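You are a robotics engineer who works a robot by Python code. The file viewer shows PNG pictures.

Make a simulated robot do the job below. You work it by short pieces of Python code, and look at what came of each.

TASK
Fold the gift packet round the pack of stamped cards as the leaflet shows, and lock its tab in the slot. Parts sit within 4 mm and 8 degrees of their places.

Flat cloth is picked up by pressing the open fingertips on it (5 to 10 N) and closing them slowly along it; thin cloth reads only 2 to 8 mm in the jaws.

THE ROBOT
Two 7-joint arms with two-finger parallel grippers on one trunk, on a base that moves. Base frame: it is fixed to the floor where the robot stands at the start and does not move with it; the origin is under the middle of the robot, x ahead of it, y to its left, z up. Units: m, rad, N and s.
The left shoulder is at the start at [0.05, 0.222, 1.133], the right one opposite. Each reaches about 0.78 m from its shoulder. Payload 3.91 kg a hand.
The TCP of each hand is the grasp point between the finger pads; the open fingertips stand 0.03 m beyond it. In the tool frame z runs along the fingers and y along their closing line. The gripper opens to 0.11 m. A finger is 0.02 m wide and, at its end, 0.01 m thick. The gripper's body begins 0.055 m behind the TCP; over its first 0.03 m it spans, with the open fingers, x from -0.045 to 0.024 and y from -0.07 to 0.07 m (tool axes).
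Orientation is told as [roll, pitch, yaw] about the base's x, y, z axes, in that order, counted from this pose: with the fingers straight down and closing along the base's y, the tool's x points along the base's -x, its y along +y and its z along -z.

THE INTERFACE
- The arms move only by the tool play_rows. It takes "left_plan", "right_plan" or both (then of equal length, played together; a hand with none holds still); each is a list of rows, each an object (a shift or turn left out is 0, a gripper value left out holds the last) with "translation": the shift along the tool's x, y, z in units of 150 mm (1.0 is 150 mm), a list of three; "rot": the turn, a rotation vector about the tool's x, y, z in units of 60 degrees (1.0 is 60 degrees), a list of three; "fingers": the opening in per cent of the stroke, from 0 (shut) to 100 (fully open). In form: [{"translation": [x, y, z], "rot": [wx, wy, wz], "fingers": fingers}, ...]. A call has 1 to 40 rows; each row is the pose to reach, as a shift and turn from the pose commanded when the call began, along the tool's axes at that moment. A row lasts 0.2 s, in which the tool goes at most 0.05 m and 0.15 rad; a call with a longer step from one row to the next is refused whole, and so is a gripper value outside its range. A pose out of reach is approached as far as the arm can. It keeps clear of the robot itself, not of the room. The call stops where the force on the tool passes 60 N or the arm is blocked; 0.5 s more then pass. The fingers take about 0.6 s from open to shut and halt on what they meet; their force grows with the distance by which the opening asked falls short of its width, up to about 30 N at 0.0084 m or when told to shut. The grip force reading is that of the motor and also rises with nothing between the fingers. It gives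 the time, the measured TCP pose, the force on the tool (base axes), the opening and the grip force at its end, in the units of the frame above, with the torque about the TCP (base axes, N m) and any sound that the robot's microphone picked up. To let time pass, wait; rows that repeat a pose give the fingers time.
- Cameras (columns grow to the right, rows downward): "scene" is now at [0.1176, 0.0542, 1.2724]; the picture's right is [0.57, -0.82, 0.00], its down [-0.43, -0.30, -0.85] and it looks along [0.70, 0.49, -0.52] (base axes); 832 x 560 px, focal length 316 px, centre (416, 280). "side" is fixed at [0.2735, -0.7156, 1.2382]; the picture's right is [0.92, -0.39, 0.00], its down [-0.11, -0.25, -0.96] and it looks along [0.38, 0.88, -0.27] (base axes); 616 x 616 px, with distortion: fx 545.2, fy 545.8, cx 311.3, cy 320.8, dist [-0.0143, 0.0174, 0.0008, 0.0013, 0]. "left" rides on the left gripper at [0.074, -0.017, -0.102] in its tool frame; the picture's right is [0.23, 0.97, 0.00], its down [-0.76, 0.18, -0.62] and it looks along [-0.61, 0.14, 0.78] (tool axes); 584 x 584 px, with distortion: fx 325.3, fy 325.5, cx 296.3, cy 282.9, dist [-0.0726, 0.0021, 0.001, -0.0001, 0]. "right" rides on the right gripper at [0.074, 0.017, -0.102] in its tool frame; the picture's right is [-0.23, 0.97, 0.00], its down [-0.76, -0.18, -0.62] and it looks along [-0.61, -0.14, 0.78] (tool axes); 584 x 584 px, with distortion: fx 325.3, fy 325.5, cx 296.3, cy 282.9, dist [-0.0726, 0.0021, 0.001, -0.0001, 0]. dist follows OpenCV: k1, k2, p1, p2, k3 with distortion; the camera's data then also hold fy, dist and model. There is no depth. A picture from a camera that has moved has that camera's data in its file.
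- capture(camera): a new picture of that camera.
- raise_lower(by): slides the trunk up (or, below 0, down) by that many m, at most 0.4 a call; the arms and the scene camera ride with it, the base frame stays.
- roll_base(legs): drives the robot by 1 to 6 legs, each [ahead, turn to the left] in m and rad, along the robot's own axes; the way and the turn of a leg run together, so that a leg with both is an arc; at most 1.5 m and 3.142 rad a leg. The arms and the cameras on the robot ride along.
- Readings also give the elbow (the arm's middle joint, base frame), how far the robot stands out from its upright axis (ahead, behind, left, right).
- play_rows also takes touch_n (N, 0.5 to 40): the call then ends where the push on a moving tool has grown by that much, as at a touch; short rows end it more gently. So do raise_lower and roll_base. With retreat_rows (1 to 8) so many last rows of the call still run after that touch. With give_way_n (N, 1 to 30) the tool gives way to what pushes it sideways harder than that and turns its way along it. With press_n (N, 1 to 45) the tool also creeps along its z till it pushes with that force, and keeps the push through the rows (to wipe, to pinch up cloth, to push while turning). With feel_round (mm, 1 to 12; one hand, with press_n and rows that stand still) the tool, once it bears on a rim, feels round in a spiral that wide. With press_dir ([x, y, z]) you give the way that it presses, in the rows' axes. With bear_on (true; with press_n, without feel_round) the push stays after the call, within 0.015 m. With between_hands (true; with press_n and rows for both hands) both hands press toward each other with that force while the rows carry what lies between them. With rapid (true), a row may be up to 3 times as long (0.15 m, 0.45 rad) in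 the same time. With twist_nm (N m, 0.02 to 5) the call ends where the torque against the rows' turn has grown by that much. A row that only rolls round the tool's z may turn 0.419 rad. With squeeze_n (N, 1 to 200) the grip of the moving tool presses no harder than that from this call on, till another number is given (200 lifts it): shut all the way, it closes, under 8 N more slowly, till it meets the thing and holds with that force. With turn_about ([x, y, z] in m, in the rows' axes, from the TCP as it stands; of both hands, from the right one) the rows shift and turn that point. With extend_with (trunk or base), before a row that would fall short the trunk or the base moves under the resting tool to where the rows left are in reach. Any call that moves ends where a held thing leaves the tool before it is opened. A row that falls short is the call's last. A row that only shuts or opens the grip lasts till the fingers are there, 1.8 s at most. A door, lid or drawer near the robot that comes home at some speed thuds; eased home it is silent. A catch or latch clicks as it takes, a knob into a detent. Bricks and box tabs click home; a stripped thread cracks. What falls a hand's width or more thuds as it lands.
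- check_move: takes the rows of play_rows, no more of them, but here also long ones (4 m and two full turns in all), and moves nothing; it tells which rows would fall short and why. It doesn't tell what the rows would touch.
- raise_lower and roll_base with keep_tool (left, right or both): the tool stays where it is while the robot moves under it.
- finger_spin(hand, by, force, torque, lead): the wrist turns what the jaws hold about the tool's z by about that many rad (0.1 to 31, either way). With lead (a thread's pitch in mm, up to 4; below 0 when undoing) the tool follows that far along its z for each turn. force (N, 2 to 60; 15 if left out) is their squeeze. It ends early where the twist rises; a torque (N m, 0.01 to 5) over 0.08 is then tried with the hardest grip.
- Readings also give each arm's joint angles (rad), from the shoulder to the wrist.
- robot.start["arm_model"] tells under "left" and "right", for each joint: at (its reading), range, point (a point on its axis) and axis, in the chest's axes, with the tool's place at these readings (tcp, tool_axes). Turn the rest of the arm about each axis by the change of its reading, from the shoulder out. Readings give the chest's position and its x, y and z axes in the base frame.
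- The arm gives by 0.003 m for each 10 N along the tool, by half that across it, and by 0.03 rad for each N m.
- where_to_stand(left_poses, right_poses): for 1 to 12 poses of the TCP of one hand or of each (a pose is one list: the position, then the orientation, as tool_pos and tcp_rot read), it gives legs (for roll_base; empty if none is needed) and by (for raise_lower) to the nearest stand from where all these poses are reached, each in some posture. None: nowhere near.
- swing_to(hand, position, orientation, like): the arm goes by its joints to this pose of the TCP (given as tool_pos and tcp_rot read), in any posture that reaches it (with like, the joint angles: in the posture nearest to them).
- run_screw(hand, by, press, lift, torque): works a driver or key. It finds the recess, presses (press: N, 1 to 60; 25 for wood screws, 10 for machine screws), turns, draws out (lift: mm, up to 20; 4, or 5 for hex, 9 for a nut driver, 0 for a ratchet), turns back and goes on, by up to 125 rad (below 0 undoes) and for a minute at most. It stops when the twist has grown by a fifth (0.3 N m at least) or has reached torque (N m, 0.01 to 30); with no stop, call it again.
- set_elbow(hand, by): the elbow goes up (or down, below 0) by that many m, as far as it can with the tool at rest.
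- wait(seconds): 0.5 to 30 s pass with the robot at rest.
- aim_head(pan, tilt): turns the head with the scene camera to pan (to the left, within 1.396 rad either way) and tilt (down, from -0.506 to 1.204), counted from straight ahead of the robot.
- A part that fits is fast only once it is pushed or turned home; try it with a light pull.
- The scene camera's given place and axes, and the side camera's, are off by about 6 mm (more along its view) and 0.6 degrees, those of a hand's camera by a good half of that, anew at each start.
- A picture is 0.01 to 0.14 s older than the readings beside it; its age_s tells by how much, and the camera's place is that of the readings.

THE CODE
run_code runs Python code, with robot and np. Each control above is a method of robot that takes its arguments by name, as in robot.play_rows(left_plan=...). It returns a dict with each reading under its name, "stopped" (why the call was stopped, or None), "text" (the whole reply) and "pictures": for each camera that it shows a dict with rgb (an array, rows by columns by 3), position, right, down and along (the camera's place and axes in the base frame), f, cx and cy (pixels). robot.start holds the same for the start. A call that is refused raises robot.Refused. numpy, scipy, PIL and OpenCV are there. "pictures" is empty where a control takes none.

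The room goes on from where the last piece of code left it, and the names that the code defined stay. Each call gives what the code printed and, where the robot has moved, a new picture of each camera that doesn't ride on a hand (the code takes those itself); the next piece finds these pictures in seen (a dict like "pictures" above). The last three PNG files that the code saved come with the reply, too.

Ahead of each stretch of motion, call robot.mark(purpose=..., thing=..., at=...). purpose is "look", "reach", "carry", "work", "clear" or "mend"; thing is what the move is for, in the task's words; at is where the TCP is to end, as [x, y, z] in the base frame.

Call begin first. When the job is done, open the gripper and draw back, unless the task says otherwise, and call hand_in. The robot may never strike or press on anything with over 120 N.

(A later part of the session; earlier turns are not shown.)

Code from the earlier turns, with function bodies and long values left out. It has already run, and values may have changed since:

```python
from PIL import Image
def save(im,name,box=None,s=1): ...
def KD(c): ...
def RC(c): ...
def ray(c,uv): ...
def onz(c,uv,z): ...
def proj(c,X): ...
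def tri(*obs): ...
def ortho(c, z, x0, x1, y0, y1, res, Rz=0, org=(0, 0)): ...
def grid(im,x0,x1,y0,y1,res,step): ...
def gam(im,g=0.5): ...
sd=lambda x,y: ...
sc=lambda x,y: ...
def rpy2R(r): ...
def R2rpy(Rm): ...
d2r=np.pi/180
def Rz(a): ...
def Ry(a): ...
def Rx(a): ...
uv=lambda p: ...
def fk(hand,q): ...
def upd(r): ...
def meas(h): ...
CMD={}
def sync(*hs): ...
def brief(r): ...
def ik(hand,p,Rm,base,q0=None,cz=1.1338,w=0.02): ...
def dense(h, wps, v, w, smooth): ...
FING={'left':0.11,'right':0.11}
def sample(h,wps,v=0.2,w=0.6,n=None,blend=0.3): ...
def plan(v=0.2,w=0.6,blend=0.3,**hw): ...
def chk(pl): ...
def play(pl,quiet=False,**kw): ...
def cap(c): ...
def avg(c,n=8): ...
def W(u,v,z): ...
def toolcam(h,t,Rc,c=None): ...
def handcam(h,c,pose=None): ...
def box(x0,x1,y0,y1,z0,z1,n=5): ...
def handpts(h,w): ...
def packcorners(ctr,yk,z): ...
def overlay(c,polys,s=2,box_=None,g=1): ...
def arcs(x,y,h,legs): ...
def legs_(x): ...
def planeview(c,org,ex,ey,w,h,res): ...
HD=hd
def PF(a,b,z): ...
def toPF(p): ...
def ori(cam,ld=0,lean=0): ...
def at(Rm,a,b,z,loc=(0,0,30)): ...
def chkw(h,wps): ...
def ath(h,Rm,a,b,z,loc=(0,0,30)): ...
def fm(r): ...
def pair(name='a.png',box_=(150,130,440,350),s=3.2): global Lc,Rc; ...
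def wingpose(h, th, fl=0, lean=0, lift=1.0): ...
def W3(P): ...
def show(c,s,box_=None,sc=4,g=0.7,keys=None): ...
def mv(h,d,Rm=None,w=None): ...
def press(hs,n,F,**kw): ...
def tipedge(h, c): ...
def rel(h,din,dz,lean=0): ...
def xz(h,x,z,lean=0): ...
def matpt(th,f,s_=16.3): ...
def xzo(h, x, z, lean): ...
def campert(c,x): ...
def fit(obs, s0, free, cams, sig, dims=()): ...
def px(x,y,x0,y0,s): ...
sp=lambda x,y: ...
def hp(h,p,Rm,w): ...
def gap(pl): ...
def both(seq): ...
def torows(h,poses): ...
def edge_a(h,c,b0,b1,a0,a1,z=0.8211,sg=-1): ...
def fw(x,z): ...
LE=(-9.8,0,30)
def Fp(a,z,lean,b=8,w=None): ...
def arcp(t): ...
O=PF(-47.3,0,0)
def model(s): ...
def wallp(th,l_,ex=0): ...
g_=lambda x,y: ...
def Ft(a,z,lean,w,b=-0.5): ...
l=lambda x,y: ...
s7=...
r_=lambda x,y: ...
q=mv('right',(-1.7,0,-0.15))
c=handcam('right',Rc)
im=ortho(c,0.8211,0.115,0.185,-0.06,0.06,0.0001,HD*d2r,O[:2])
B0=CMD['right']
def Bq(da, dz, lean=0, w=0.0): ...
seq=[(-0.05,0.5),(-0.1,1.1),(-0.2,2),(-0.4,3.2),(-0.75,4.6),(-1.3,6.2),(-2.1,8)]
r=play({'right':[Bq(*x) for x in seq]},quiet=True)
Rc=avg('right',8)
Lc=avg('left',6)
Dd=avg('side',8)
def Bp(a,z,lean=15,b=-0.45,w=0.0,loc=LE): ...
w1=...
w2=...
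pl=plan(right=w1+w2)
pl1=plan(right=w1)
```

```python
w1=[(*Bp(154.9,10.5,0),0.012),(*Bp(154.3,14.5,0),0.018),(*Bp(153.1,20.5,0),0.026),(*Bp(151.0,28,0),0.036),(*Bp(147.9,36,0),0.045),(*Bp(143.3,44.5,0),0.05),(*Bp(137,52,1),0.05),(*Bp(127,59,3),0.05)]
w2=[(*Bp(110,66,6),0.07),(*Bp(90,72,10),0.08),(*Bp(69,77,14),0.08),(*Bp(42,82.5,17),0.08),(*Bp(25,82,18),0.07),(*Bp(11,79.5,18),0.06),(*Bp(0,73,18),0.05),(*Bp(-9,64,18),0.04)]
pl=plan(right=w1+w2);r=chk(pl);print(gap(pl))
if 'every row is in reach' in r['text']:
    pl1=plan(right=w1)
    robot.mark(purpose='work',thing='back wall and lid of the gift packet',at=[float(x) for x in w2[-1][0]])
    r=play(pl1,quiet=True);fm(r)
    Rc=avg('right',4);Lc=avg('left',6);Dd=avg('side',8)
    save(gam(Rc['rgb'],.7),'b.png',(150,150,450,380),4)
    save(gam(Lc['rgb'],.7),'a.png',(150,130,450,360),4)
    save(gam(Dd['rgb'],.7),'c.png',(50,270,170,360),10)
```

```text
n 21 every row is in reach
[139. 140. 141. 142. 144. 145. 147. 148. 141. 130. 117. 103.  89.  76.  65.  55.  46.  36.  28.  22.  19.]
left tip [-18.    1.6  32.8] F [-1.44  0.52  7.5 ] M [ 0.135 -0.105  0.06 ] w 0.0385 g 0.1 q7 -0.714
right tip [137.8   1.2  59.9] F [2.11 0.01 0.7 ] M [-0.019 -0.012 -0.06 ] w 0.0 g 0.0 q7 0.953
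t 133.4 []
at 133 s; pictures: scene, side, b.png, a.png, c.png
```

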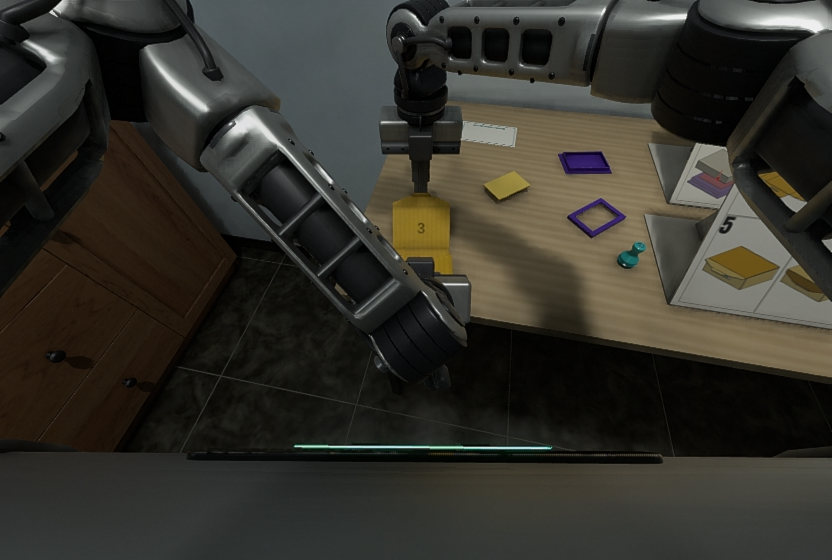

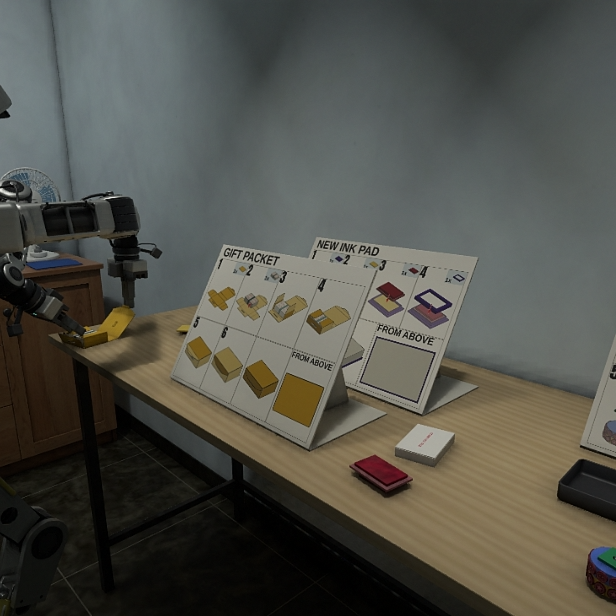

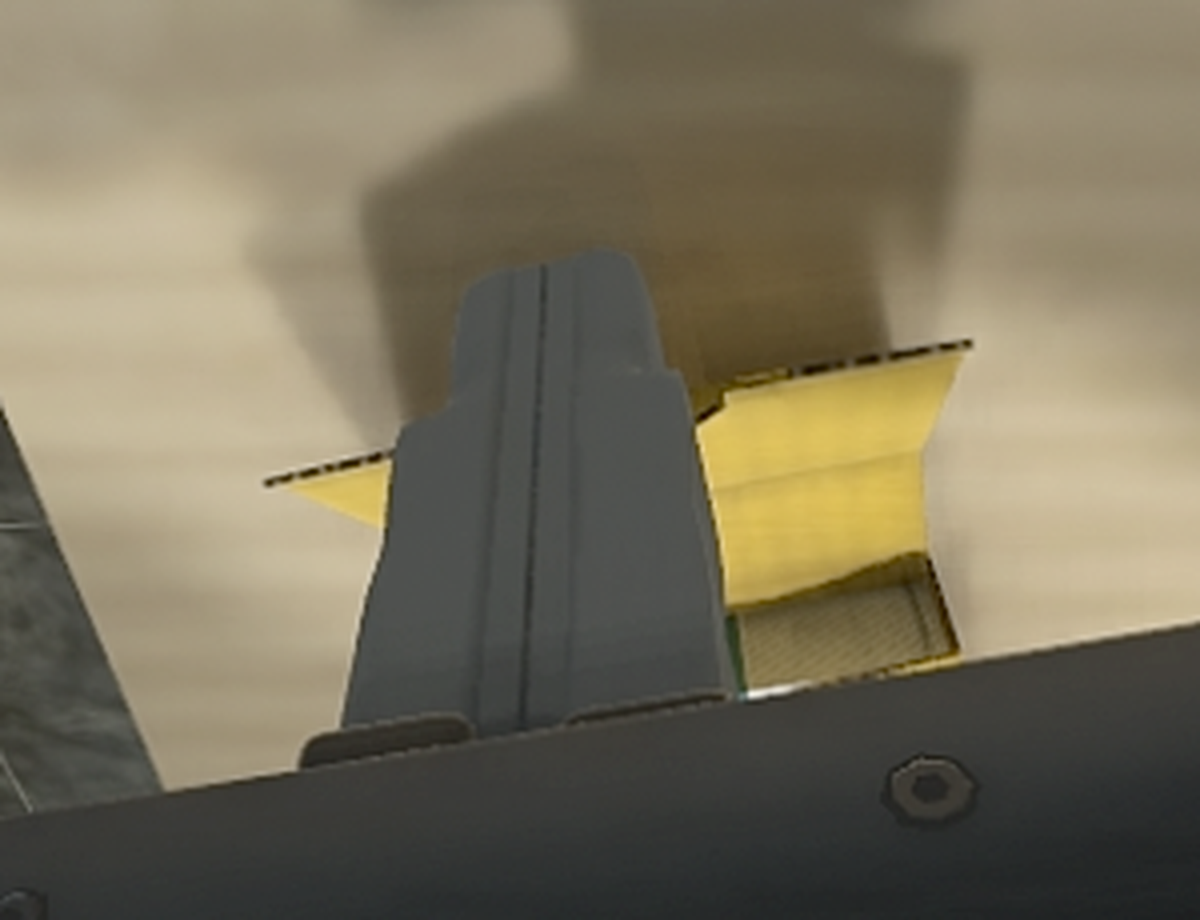

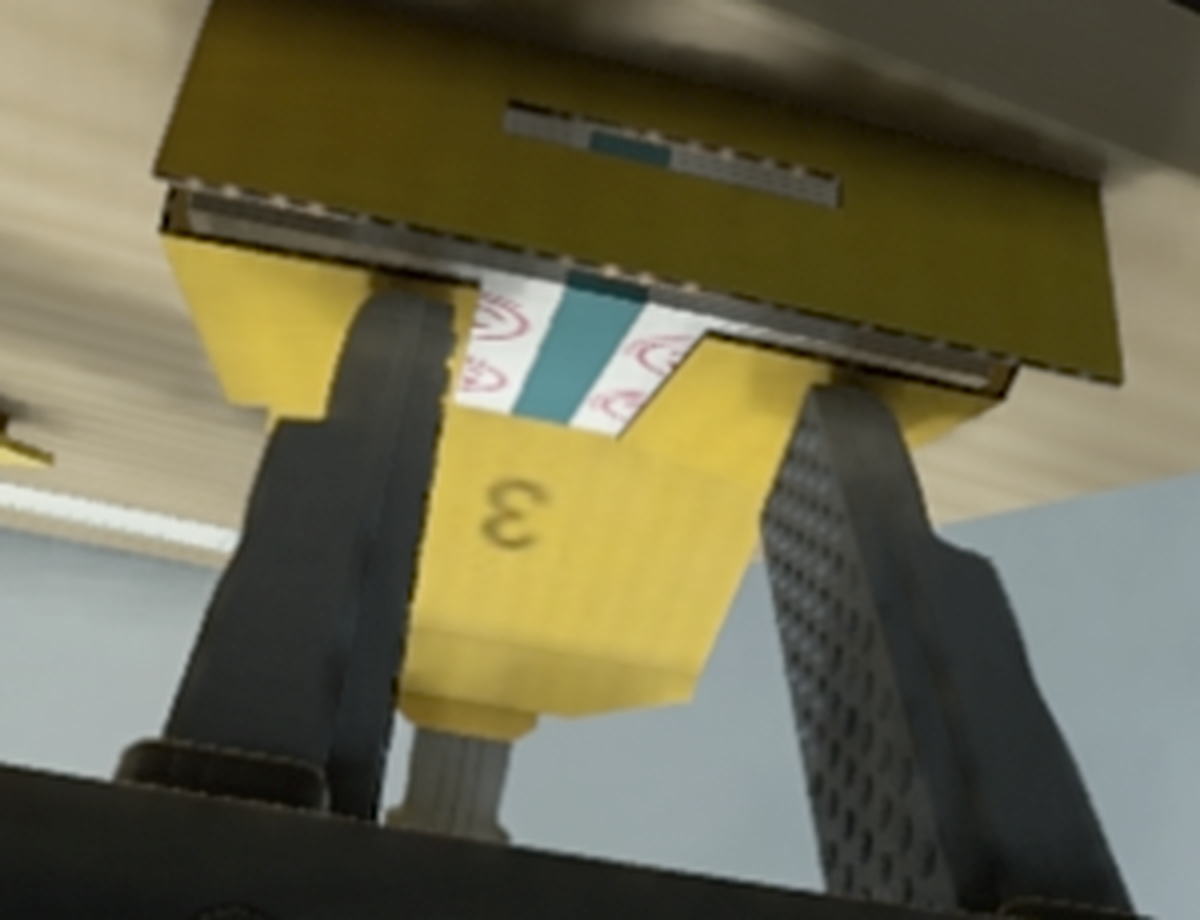

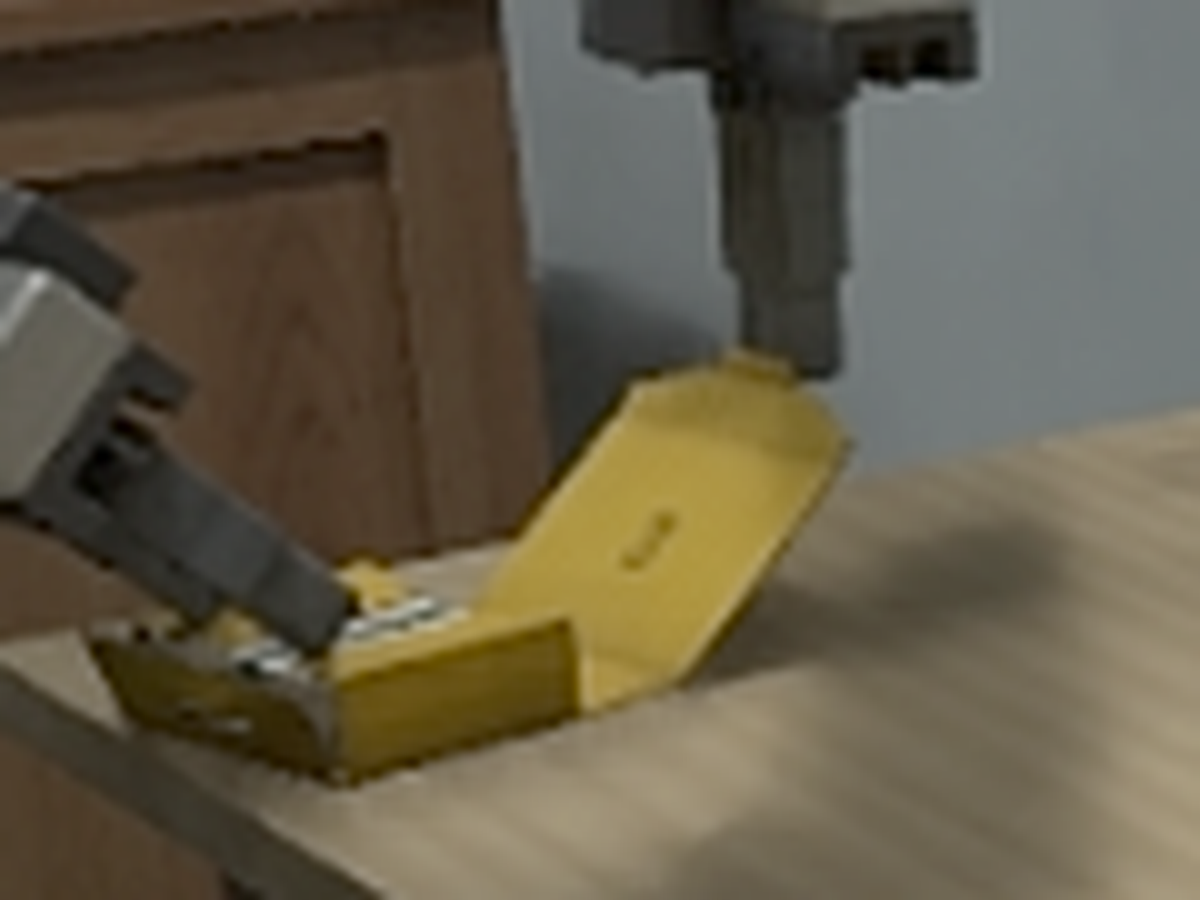

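```python
l=lambda x,y:px(x,y,150,130,4);r_=lambda x,y:px(x,y,150,150,4)
obs=[('L','lip',4,l(692,701)),('L','lip',5,l(699,672)),('L','lip',3,l(575,716)),('L','tab',5,l(538,711)),('L','tab',4,l(535,727)),('L','tab',3,l(516,741)),('L','tab',2,l(412,727)),('L','tab',1,l(402,710)),
('L','front',1,l(155,175)),('L','front',2,l(1123,383)),('L','front',3,l(1100,184)),('L','wR',1,l(162,233)),('L','wL',1,l(1003,399)),('L','fR',1,l(480,283)),('L','fL',1,l(706,333)),('L','fL',2,l(618,437)),('L','wR',2,l(228,402)),
('R','lip',1,r_(972,344)),('R','lip',4,r_(265,485)),('R','lid',0,r_(922,452)),('R','back',0,r_(926,553)),('R','tab',1,r_(724,398)),('R','lip',2,r_(790,373)),('R','wR',2,r_(958,655))]
s0=dict(s7);s0.update(wL=95,wR=95,fL=95,fR=95,back=0,lid=38,lip=20,tab=20)
s8,cs8=fit(obs,s0,['wL','wR','fL','fR','front','back','lid','lip','tab','a','b','rot'],dict(L=handcam('left',Lc),R=handcam('right',Rc)),dict(L=(1.5,8),R=(1.,5)))
Image.fromarray(show(cs8['L'],s8,(150,130,450,360),4,keys=['lid','lip','tab','front','fL','fR','slot'])).save('a.png')
Image.fromarray(show(cs8['R'],s8,(150,150,450,380),4,keys=['lid','lip','tab','back','wR'])).save('b.png')
P_=model(s8);print({k:P_[k][[0,2]].round(1).tolist() for k in('lid','lip','tab')})
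```

```text
{'wL': np.float64(107.5), 'wR': np.float64(88.3), 'fL': np.float64(77.4), 'fR': np.float64(99.1), 'front': np.float64(72.5), 'a': np.float64(-1.0), 'b': np.float64(-1.4), 'rot': np.float64(-0.4), 'pa': np.float64(0.1), 'pb': np.float64(2.3), 'prot': np.float64(0.2), 'pz': np.float64(22.4), 'back': np.float64(6.3), 'lid': np.float64(33.4), 'lip': np.float64(10.2), 'tab': np.float64(29.8)} {} rms px 0.77 {'L': array([-0.9, -1.4,  0.3,  9.1,  7.1, -2.2]), 'R': array([ 0.4,  0.6,  2.1, -8.4, -0.5, -2.3])}
{'lid': [[60.9, -49.9, 3.7], [114.6, 45.7, 47.6]], 'lip': [[113.8, -50.3, 47.6], [125.3, -24.4, 61.0]], 'tab': [[125.4, -17.9, 61.0], [126.6, -13.9, 67.6]]}
at 133 s; pictures: a.png, b.png
```

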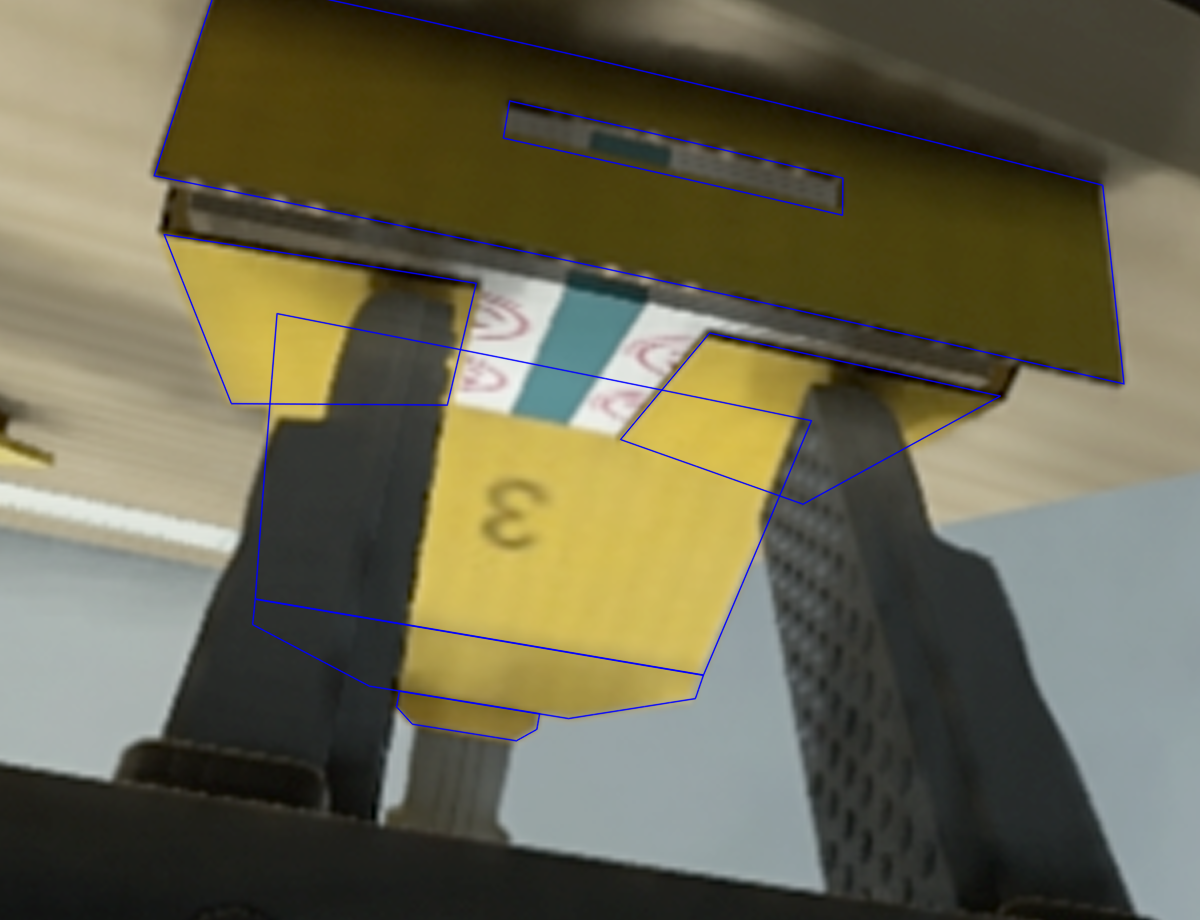

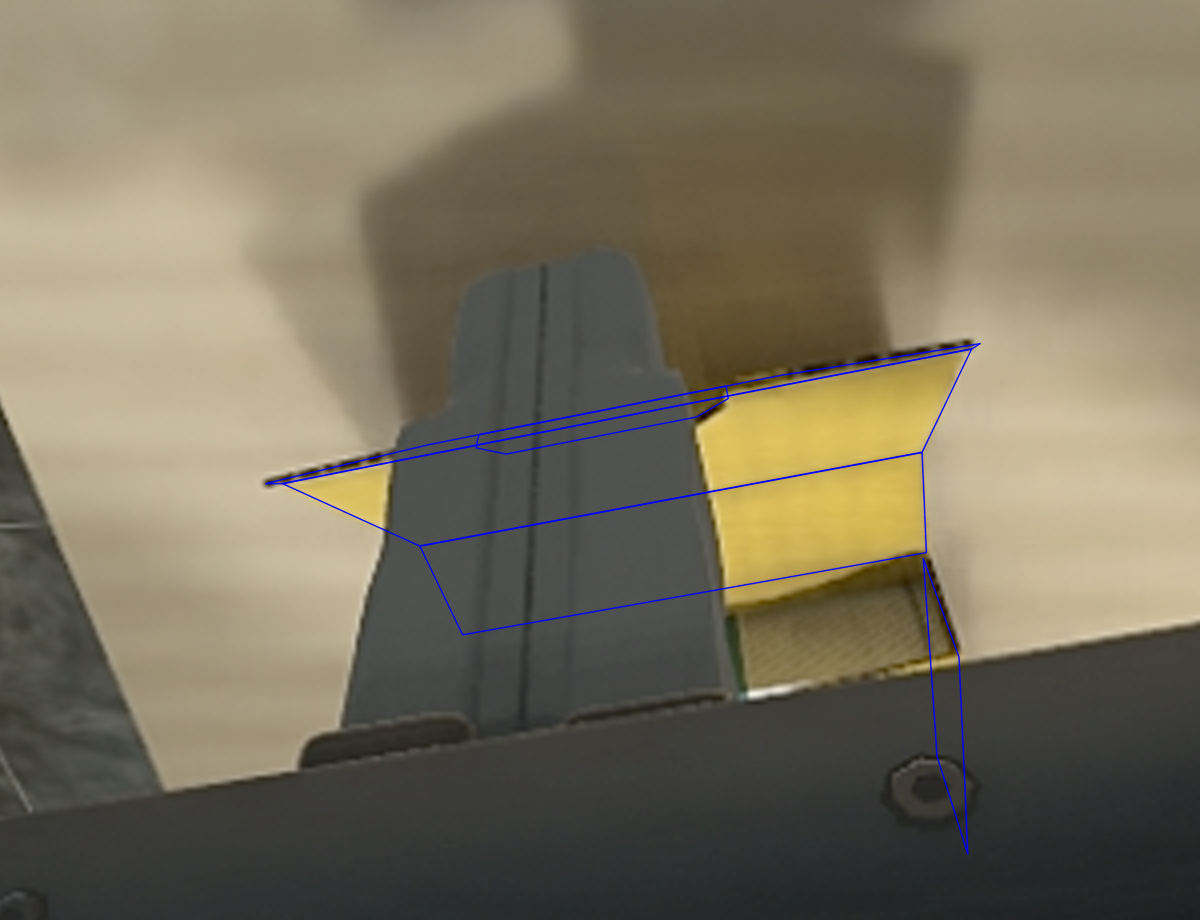

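```python
Lc=avg('left',12)
save(gam(Lc['rgb'],.6),'a.png',(180,150,450,260),6)
Sc=avg('scene',8);save(gam(Sc['rgb'],.7),'b.png',(370,170,490,320),8)
save(gam(avg('right',10)['rgb'],.6),'c.png',(310,220,410,340),10)
```

```text
at 133 s; pictures: a.png, b.png, c.png
```

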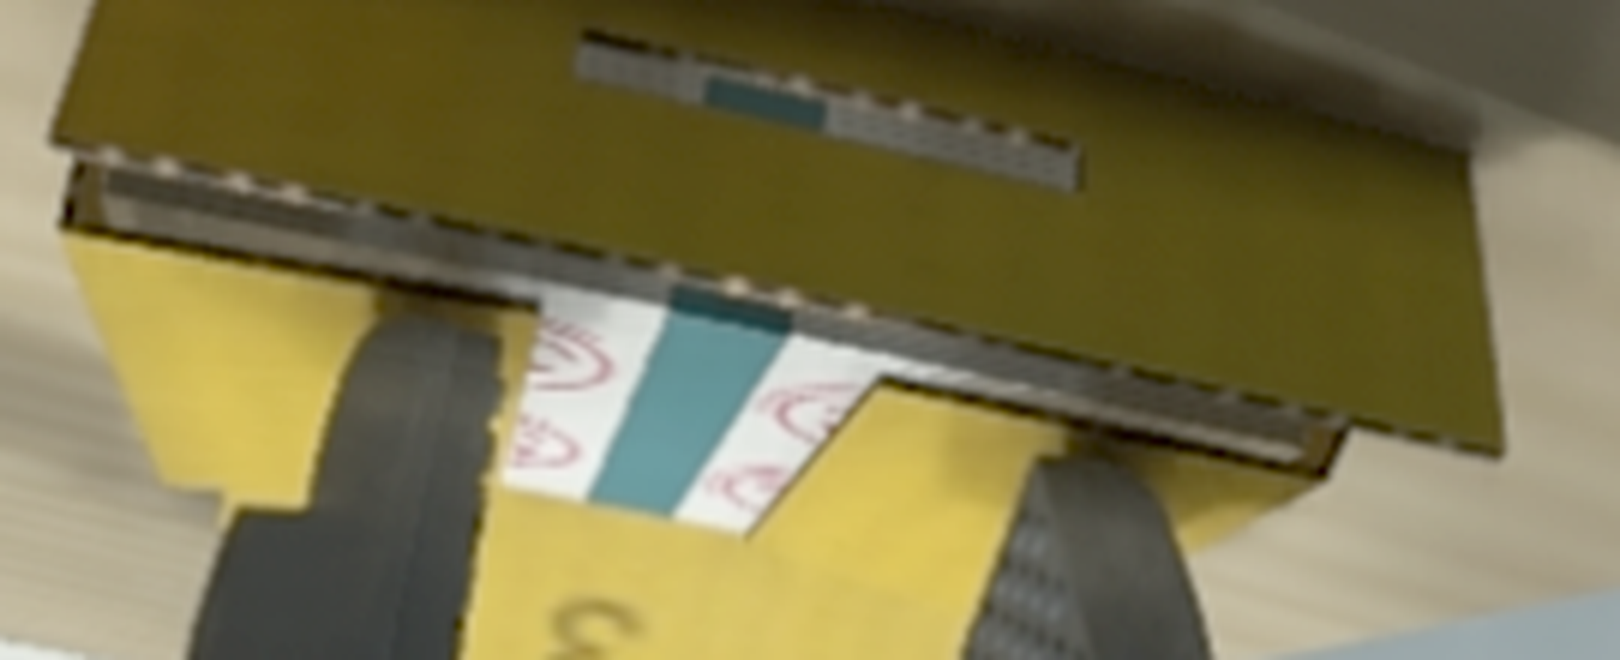

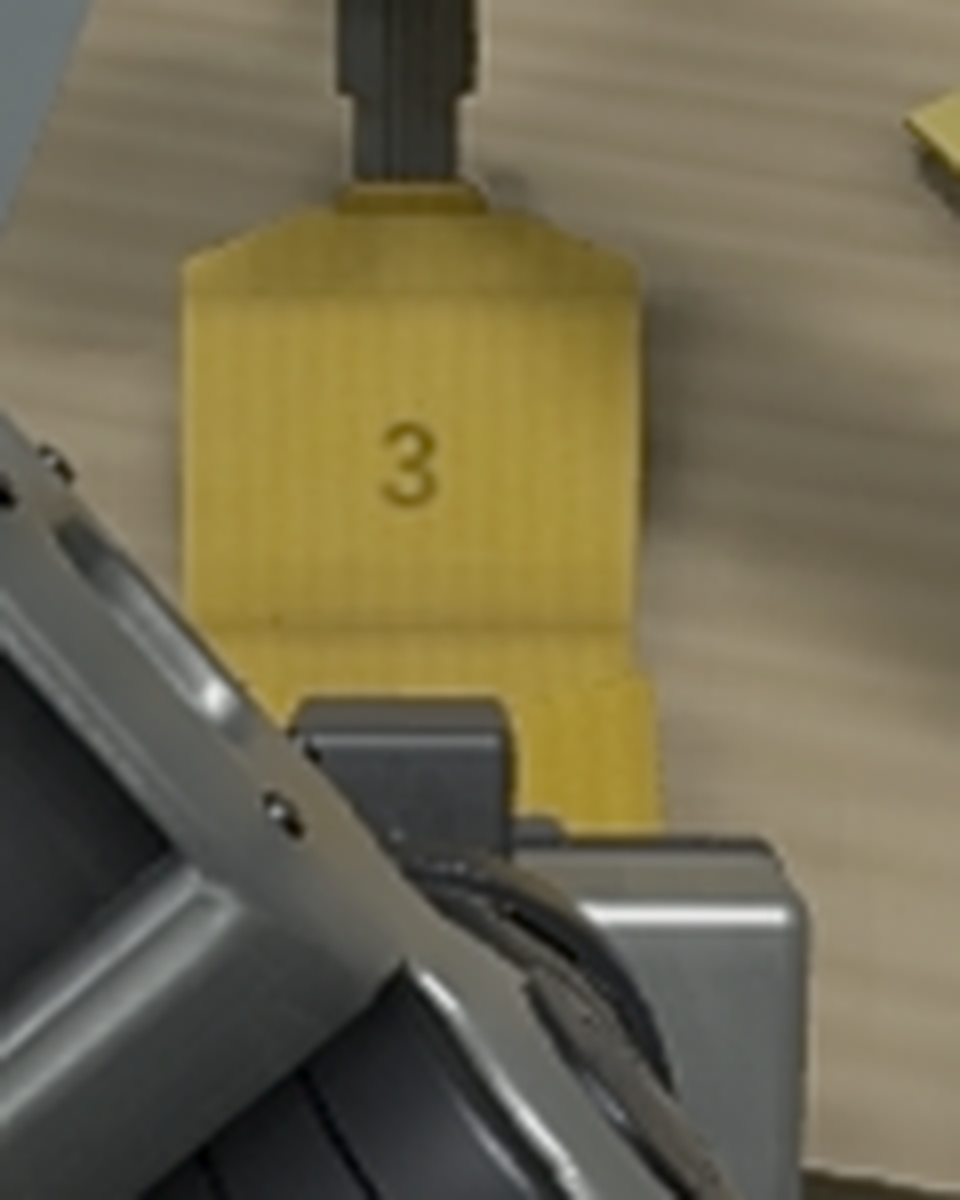

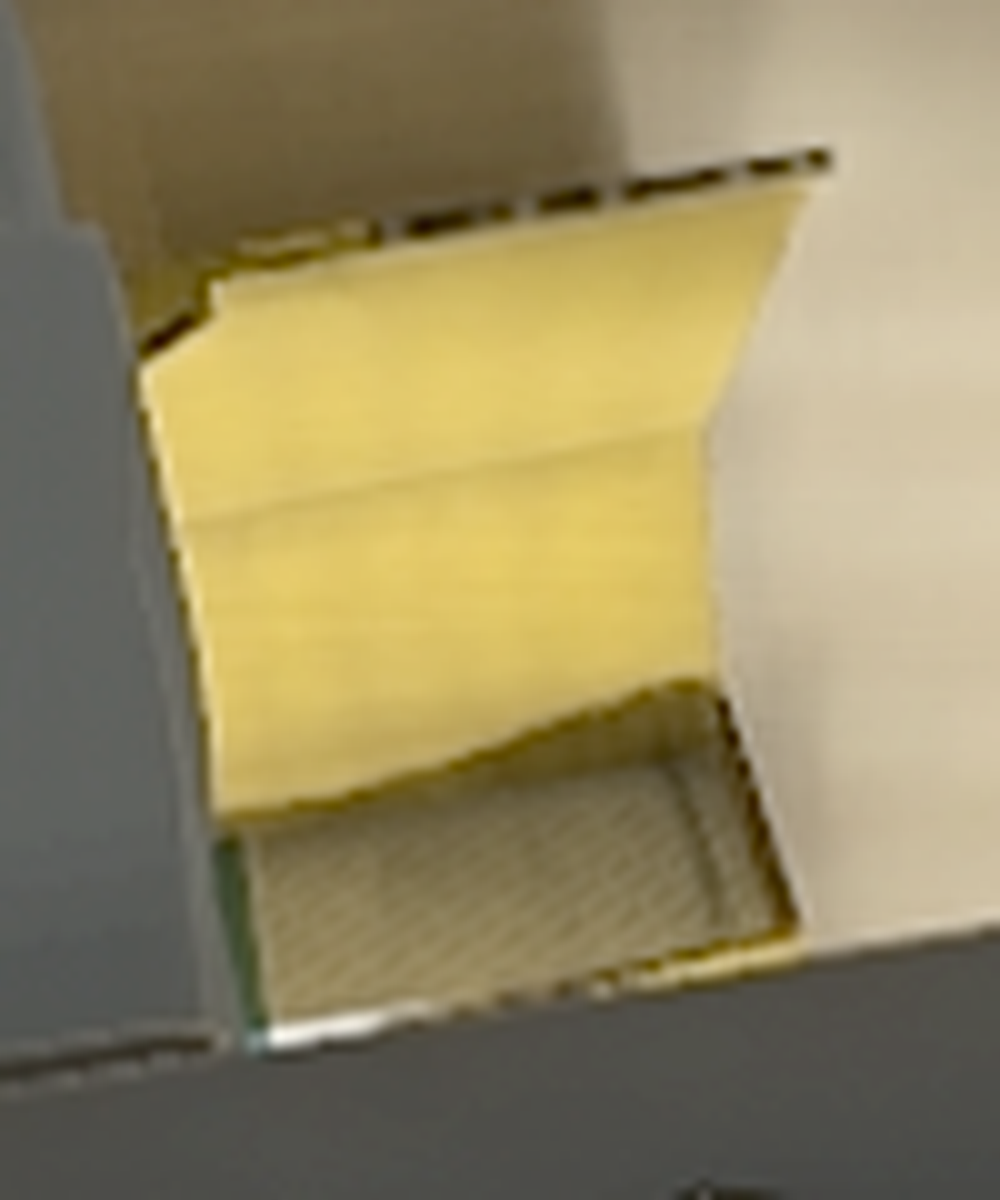

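```python
l6=lambda x,y:px(x,y,180,150,6)
obsL=[('L','front',1,l6(52,141)),('L','front',2,l6(1503,457)),('L','front',3,l6(1468,157)),('L','wR',1,l6(64,226)),('L','wL',1,l6(1324,473)),('L','fR',1,l6(538,303)),('L','fL',1,l6(880,379)),('L','fL',2,l6(747,536)),('L','wR',2,l6(166,482)),
('L','pack',0,l6(103,200)),('L','pack',3,l6(1304,452)),('L','slot',0,l6(584,32)),('L','slot',3,l6(1080,146))]
s9,cs9=fit(obsL+[o for o in obs if o[0]=='R' or o[1] in('lip','tab')],s8,['wL','wR','fL','fR','front','back','lid','lip','tab','a','b','rot','pa','pb'],dict(L=handcam('left',Lc),R=handcam('right',Rc)),dict(L=(1.5,8),R=(1.,5)))
for u in((668,308),(790,336),(588,498),(673,518)): print(toPF(onz(cs9['L'],l6(*u),0.8224)).round(1))
```

```text
{'wL': np.float64(107.5), 'wR': np.float64(88.5), 'fL': np.float64(77.4), 'fR': np.float64(99.0), 'front': np.float64(72.9), 'a': np.float64(-1.1), 'b': np.float64(-1.6), 'rot': np.float64(-0.4), 'pa': np.float64(2.1), 'pb': np.float64(-3.3), 'prot': np.float64(0.2), 'pz': np.float64(22.4), 'back': np.float64(6.1), 'lid': np.float64(33.5), 'lip': np.float64(10.4), 'tab': np.float64(29.6)} {} rms px 0.72 {'L': array([-1. , -1.4,  0.4,  7.1,  6.9, -2.6]), 'R': array([ 0.4,  0.6,  2. , -8.7, -0.3, -1.9])}
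[24.7 -5.1  2.4]
[25.4  7.4  2.4]
[99.6 -5.4  2.4]
[101.4   6.7   2.4]
at 133 s; pictures: none, as the robot has not moved
```

```python
F0=CMD['left'];pd=(F0[1].T@np.array([0,0,-1.])).tolist()
def Fs(db): return (F0[0]+Rz(HD)@np.array([0,db,0])/1000,F0[1],FING['left'])
robot.mark(purpose='mend',thing='side walls and pack of the gift packet',at=[float(x) for x in Fs(4.6)[0]])
r=play({'left':[Fs(x) for x in(1.5,3.7,6,8,9.5)]},quiet=True,press_n=7,press_dir=pd,bear_on=True);CMD['left']=Fs(9.5)[:2];fm(r)
Lc=avg('left',8);Rc=avg('right',6)
save(gam(Lc['rgb'],.6),'a.png',(160,110,450,340),5)
save(gam(Rc['rgb'],.7),'b.png',(150,150,450,380),4)
```

```text
left tip [-18.6   9.4  33.9] F [-0.93 -2.12  8.3 ] M [ 0.128 -0.077 -0.02 ] w 0.038 g 0.0 q7 -0.707
right tip [136.2   1.3  58.9] F [2.45 0.39 0.8 ] M [ 0.003 -0.014 -0.01 ] w 0.0 g 0.1 q7 0.948
t 134.8 []
at 135 s; pictures: scene, side, a.png, b.png
```

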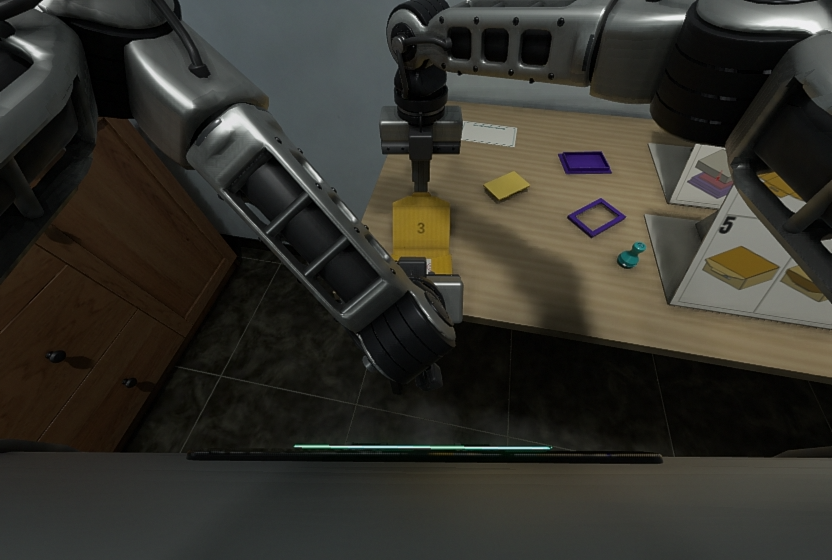

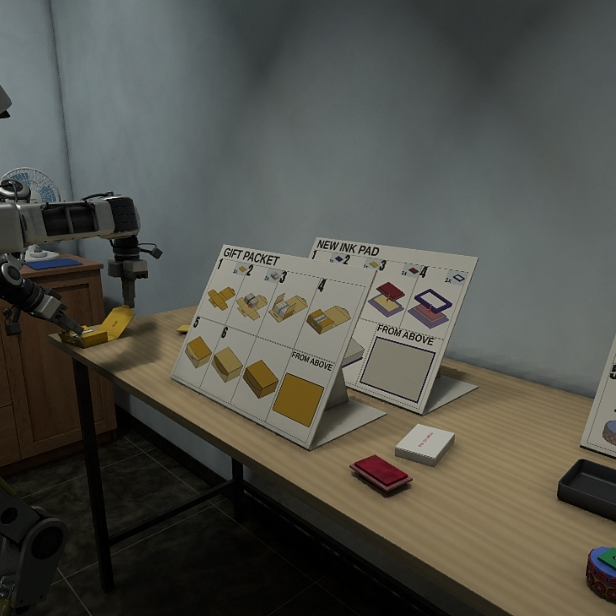

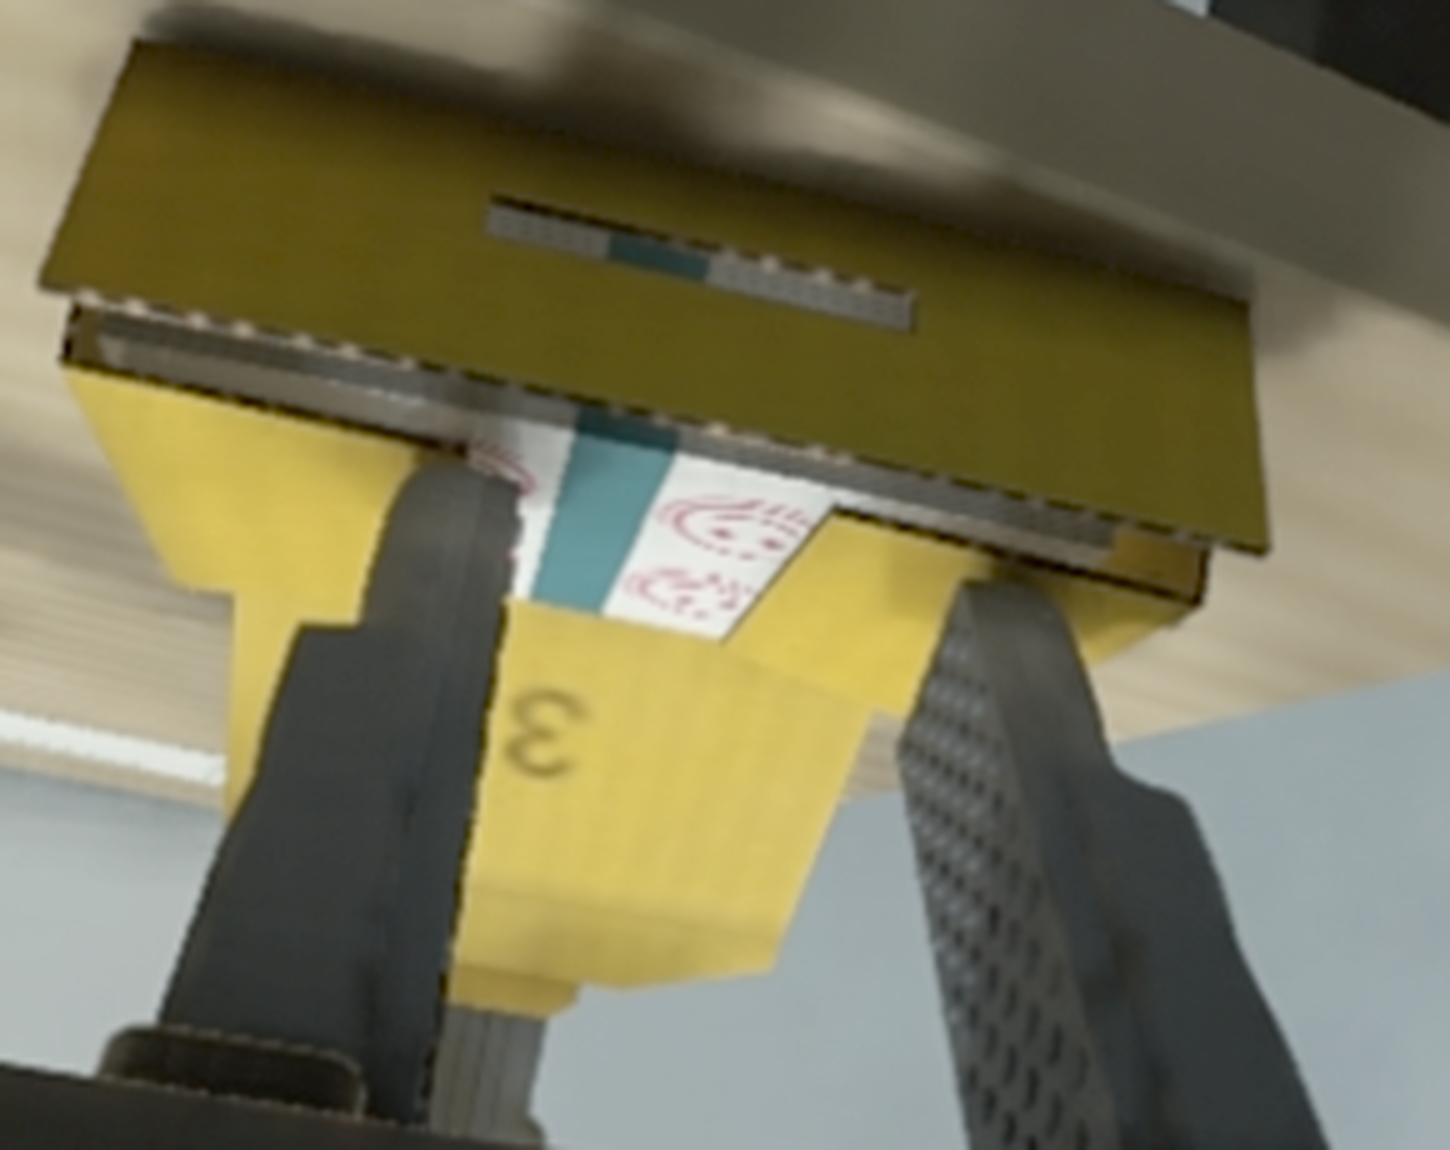

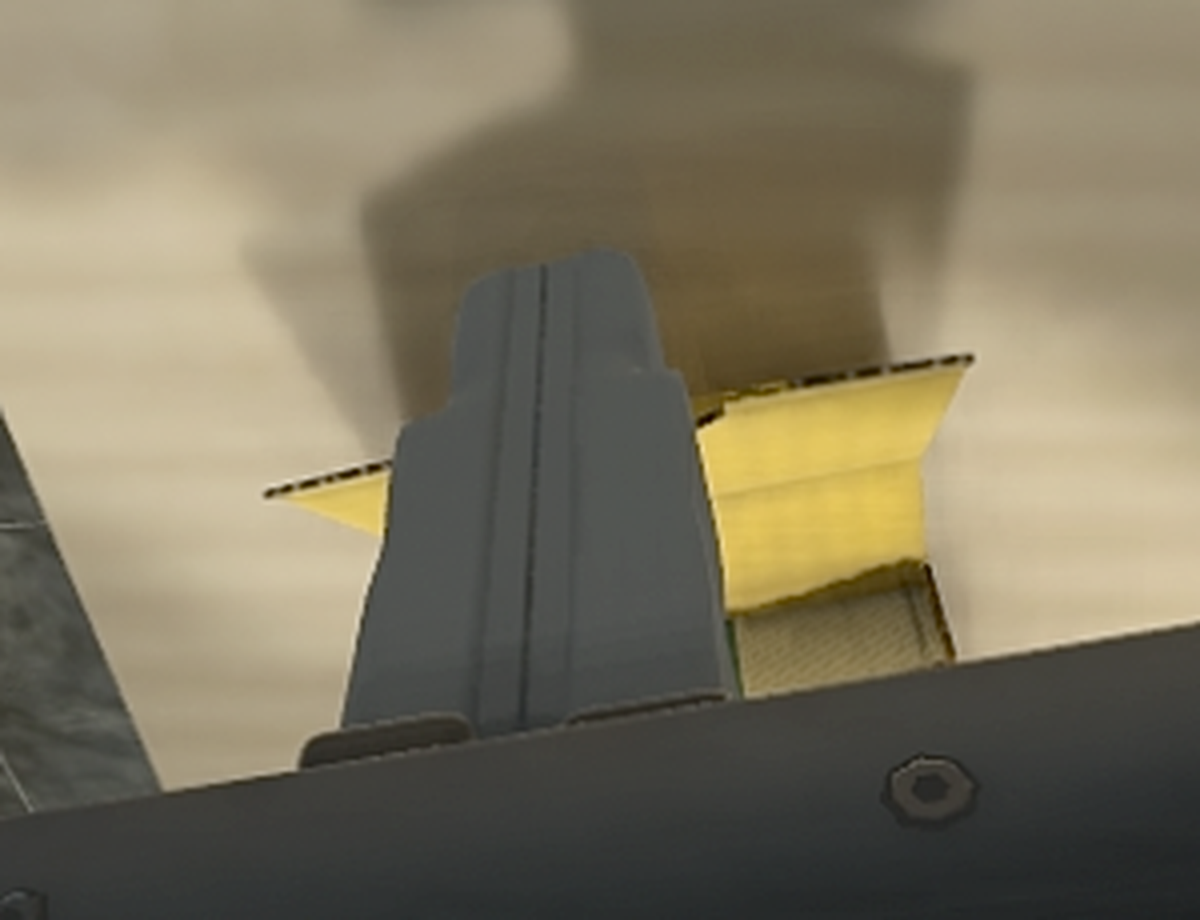

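```python
l5=lambda x,y:px(x,y,160,110,5)
obsL=[('L','front',0,l5(136,42)),('L','front',1,l5(40,286)),('L','front',2,l5(1269,553)),('L','front',3,l5(1249,303)),('L','wR',1,l5(63,358)),('L','wL',1,l5(1199,601)),('L','fR',1,l5(468,452)),('L','fL',1,l5(834,506)),('L','fL',2,l5(724,642)),('L','wR',2,l5(176,584)),
('L','pack',0,l5(98,338)),('L','pack',3,l5(1110,560)),('L','slot',0,l5(492,197)),('L','slot',3,l5(914,292)),('L','lip',4,l5(773,967)),('L','lip',3,l5(625,990)),('L','tab',5,l5(580,985)),('L','tab',3,l5(550,1017))]
obsR=[('R','lip',1,r_(974,358)),('R','lip',4,r_(264,495)),('R','lid',0,r_(920,461)),('R','back',0,r_(925,562)),('R','tab',1,r_(725,406)),('R','lip',2,r_(790,385))]
s10,cs10=fit(obsL+obsR,s9,['wL','wR','fL','fR','front','back','lid','lip','tab','a','b','rot','pa','pb'],dict(L=handcam('left',Lc),R=handcam('right',Rc)),dict(L=(1.5,8),R=(1.,5)))
for u in((575,432),(674,455),(533,600),(603,617)): print(toPF(onz(cs10['L'],l5(*u),0.8424)).round(1))
P_=model(s10);print({k:P_[k][[0,1,2]].round(1).tolist() for k in('fR','fL','lid','lip','tab')})
Image.fromarray(show(cs10['L'],s10,(160,110,450,340),5,keys=['pack','front','fL','fR','slot','wL','wR'])).save('a.png')
```

```text
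{'wL': np.float64(91.8), 'wR': np.float64(89.7), 'fL': np.float64(95.8), 'fR': np.float64(93.8), 'front': np.float64(73.0), 'a': np.float64(-1.4), 'b': np.float64(-0.8), 'rot': np.float64(-0.7), 'pa': np.float64(2.5), 'pb': np.float64(-3.1), 'prot': np.float64(0.2), 'pz': np.float64(22.4), 'back': np.float64(5.2), 'lid': np.float64(35.1), 'lip': np.float64(8.2), 'tab': np.float64(22.2)} {} rms px 0.7 {'L': array([-0.8, -1.5,  1.6,  1.4,  8. , -7.2]), 'R': array([ 0.4,  0.7,  1.1, -6.3, -3.1, -0.8])}
[-27.3  -8.   22.4]
[-26.8   0.6  22.4]
[26.4 -8.2 22.4]
[27.8  0.3 22.4]
{'fR': [[-34.2, -47.9, 27.8], [-26.9, -17.0, 25.9], [23.7, -17.6, 25.9]], 'fL': [[-33.1, 46.0, 27.8], [-26.5, 15.2, 23.7], [24.1, 14.6, 23.7]], 'lid': [[60.3, -49.5, 3.2], [112.8, -50.2, 47.7], [114.0, 45.8, 47.7]], 'lip': [[112.8, -50.2, 47.7], [117.1, -50.2, 52.5], [124.7, -24.3, 60.8]], 'tab': [[124.8, -17.8, 60.8], [125.9, -17.8, 64.1], [127.0, -13.8, 67.1]]}
at 135 s; pictures: a.png
```

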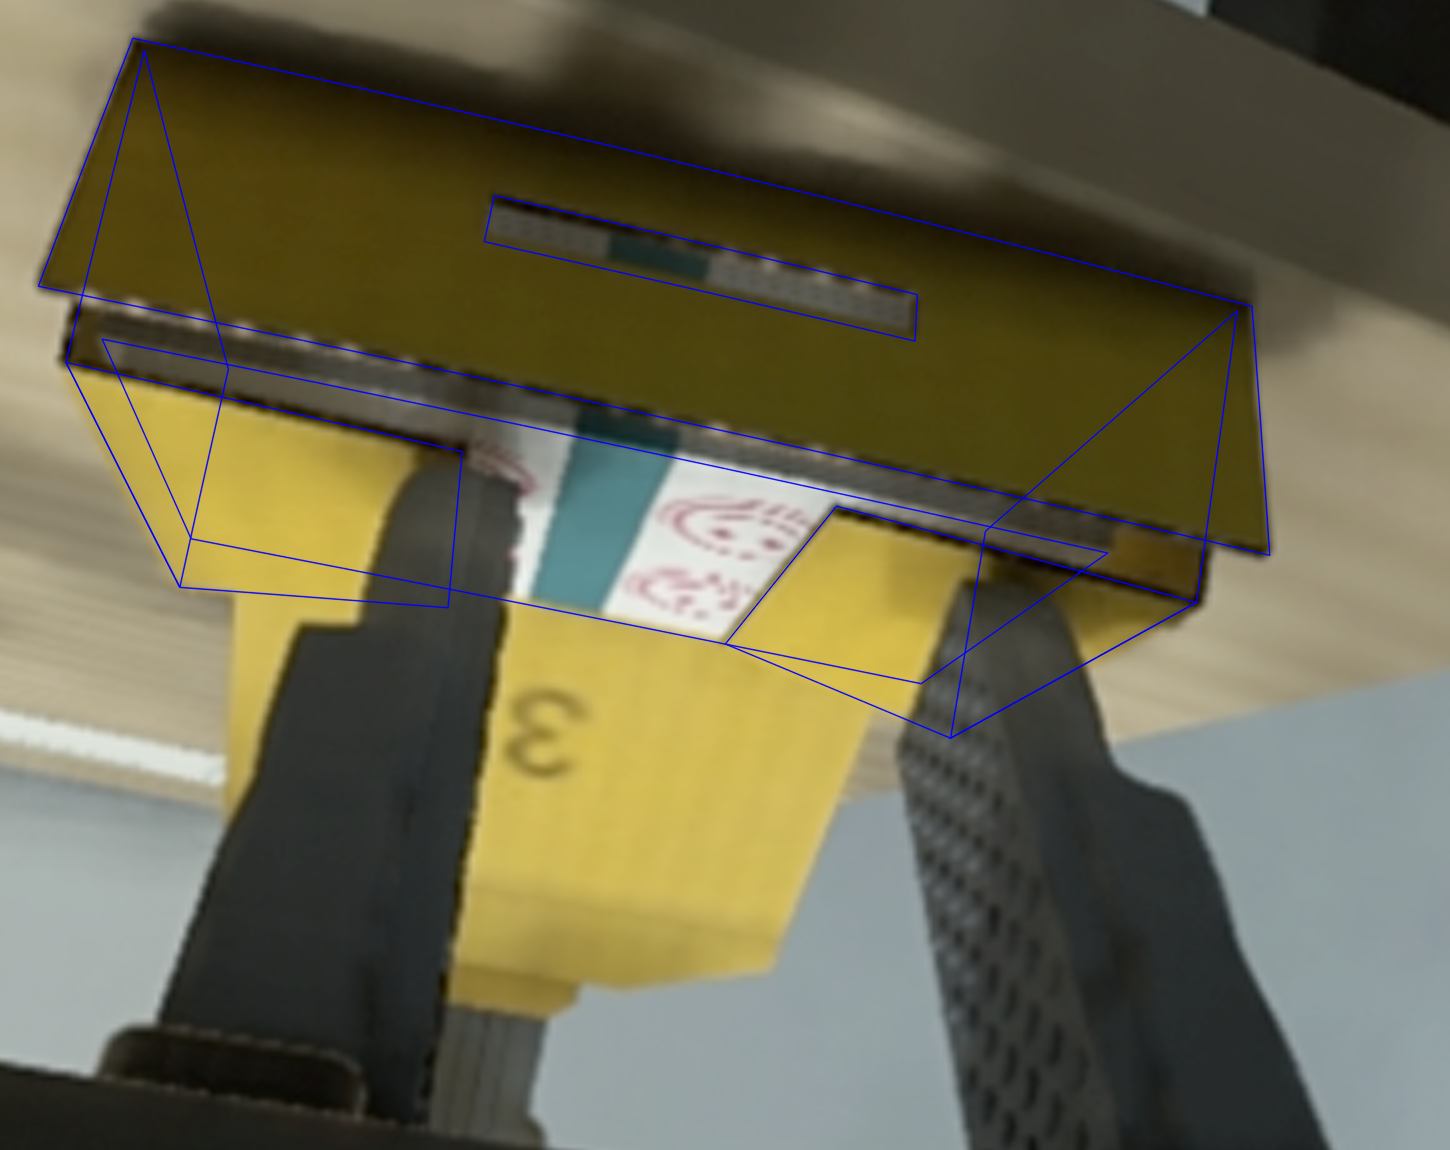

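```python
w2=[(*Bp(110,66,6),0.05),(*Bp(90,72,10),0.065),(*Bp(69,77,14),0.07),(*Bp(42,81.5,17),0.07),(*Bp(24,81.5,18),0.06),(*Bp(10,78.7,18),0.05),(*Bp(-1,72.5,18),0.045),(*Bp(-10,64.3,18),0.035)]
pl=plan(right=w2);n=len(pl['right'])
pl['left']=[Fs(x) for x in ([8.3,6.5,5.2,4.5]+[4.5]*n)[:n]]
r=chk(pl);print(gap(pl))
if 'every row is in reach' in r['text']:
    robot.mark(purpose='work',thing='back wall and lid of the gift packet',at=[float(x) for x in w2[-1][0]])
    r=play(pl,quiet=True);fm(r)
    Rc=avg('right',6);Lc=avg('left',6);Dd=avg('side',8)
    save(gam(Rc['rgb'],.7),'b.png',(120,100,480,380),4)
    save(gam(Lc['rgb'],.7),'a.png',(130,110,480,400),4)
    save(gam(Dd['rgb'],.7),'c.png',(30,270,150,360),10)
```

```text
n 14 every row is in reach
[133. 125. 114. 102.  90.  78.  67.  58.  50.  42.  33.  25.  19.  17.]
left tip [-17.2   5.   32.3] F [-0.77  0.46  8.  ] M [ 0.207 -0.102  0.05 ] w 0.0383 g 0.0 q7 -0.71
right tip [-1.5  0.4 62.5] F [-0.12  0.19  0.4 ] M [ 0.031 -0.007 -0.02 ] w 0.0 g 0.1 q7 1.239
t 137.9 []
at 138 s; pictures: scene, side, b.png, a.png, c.png
```

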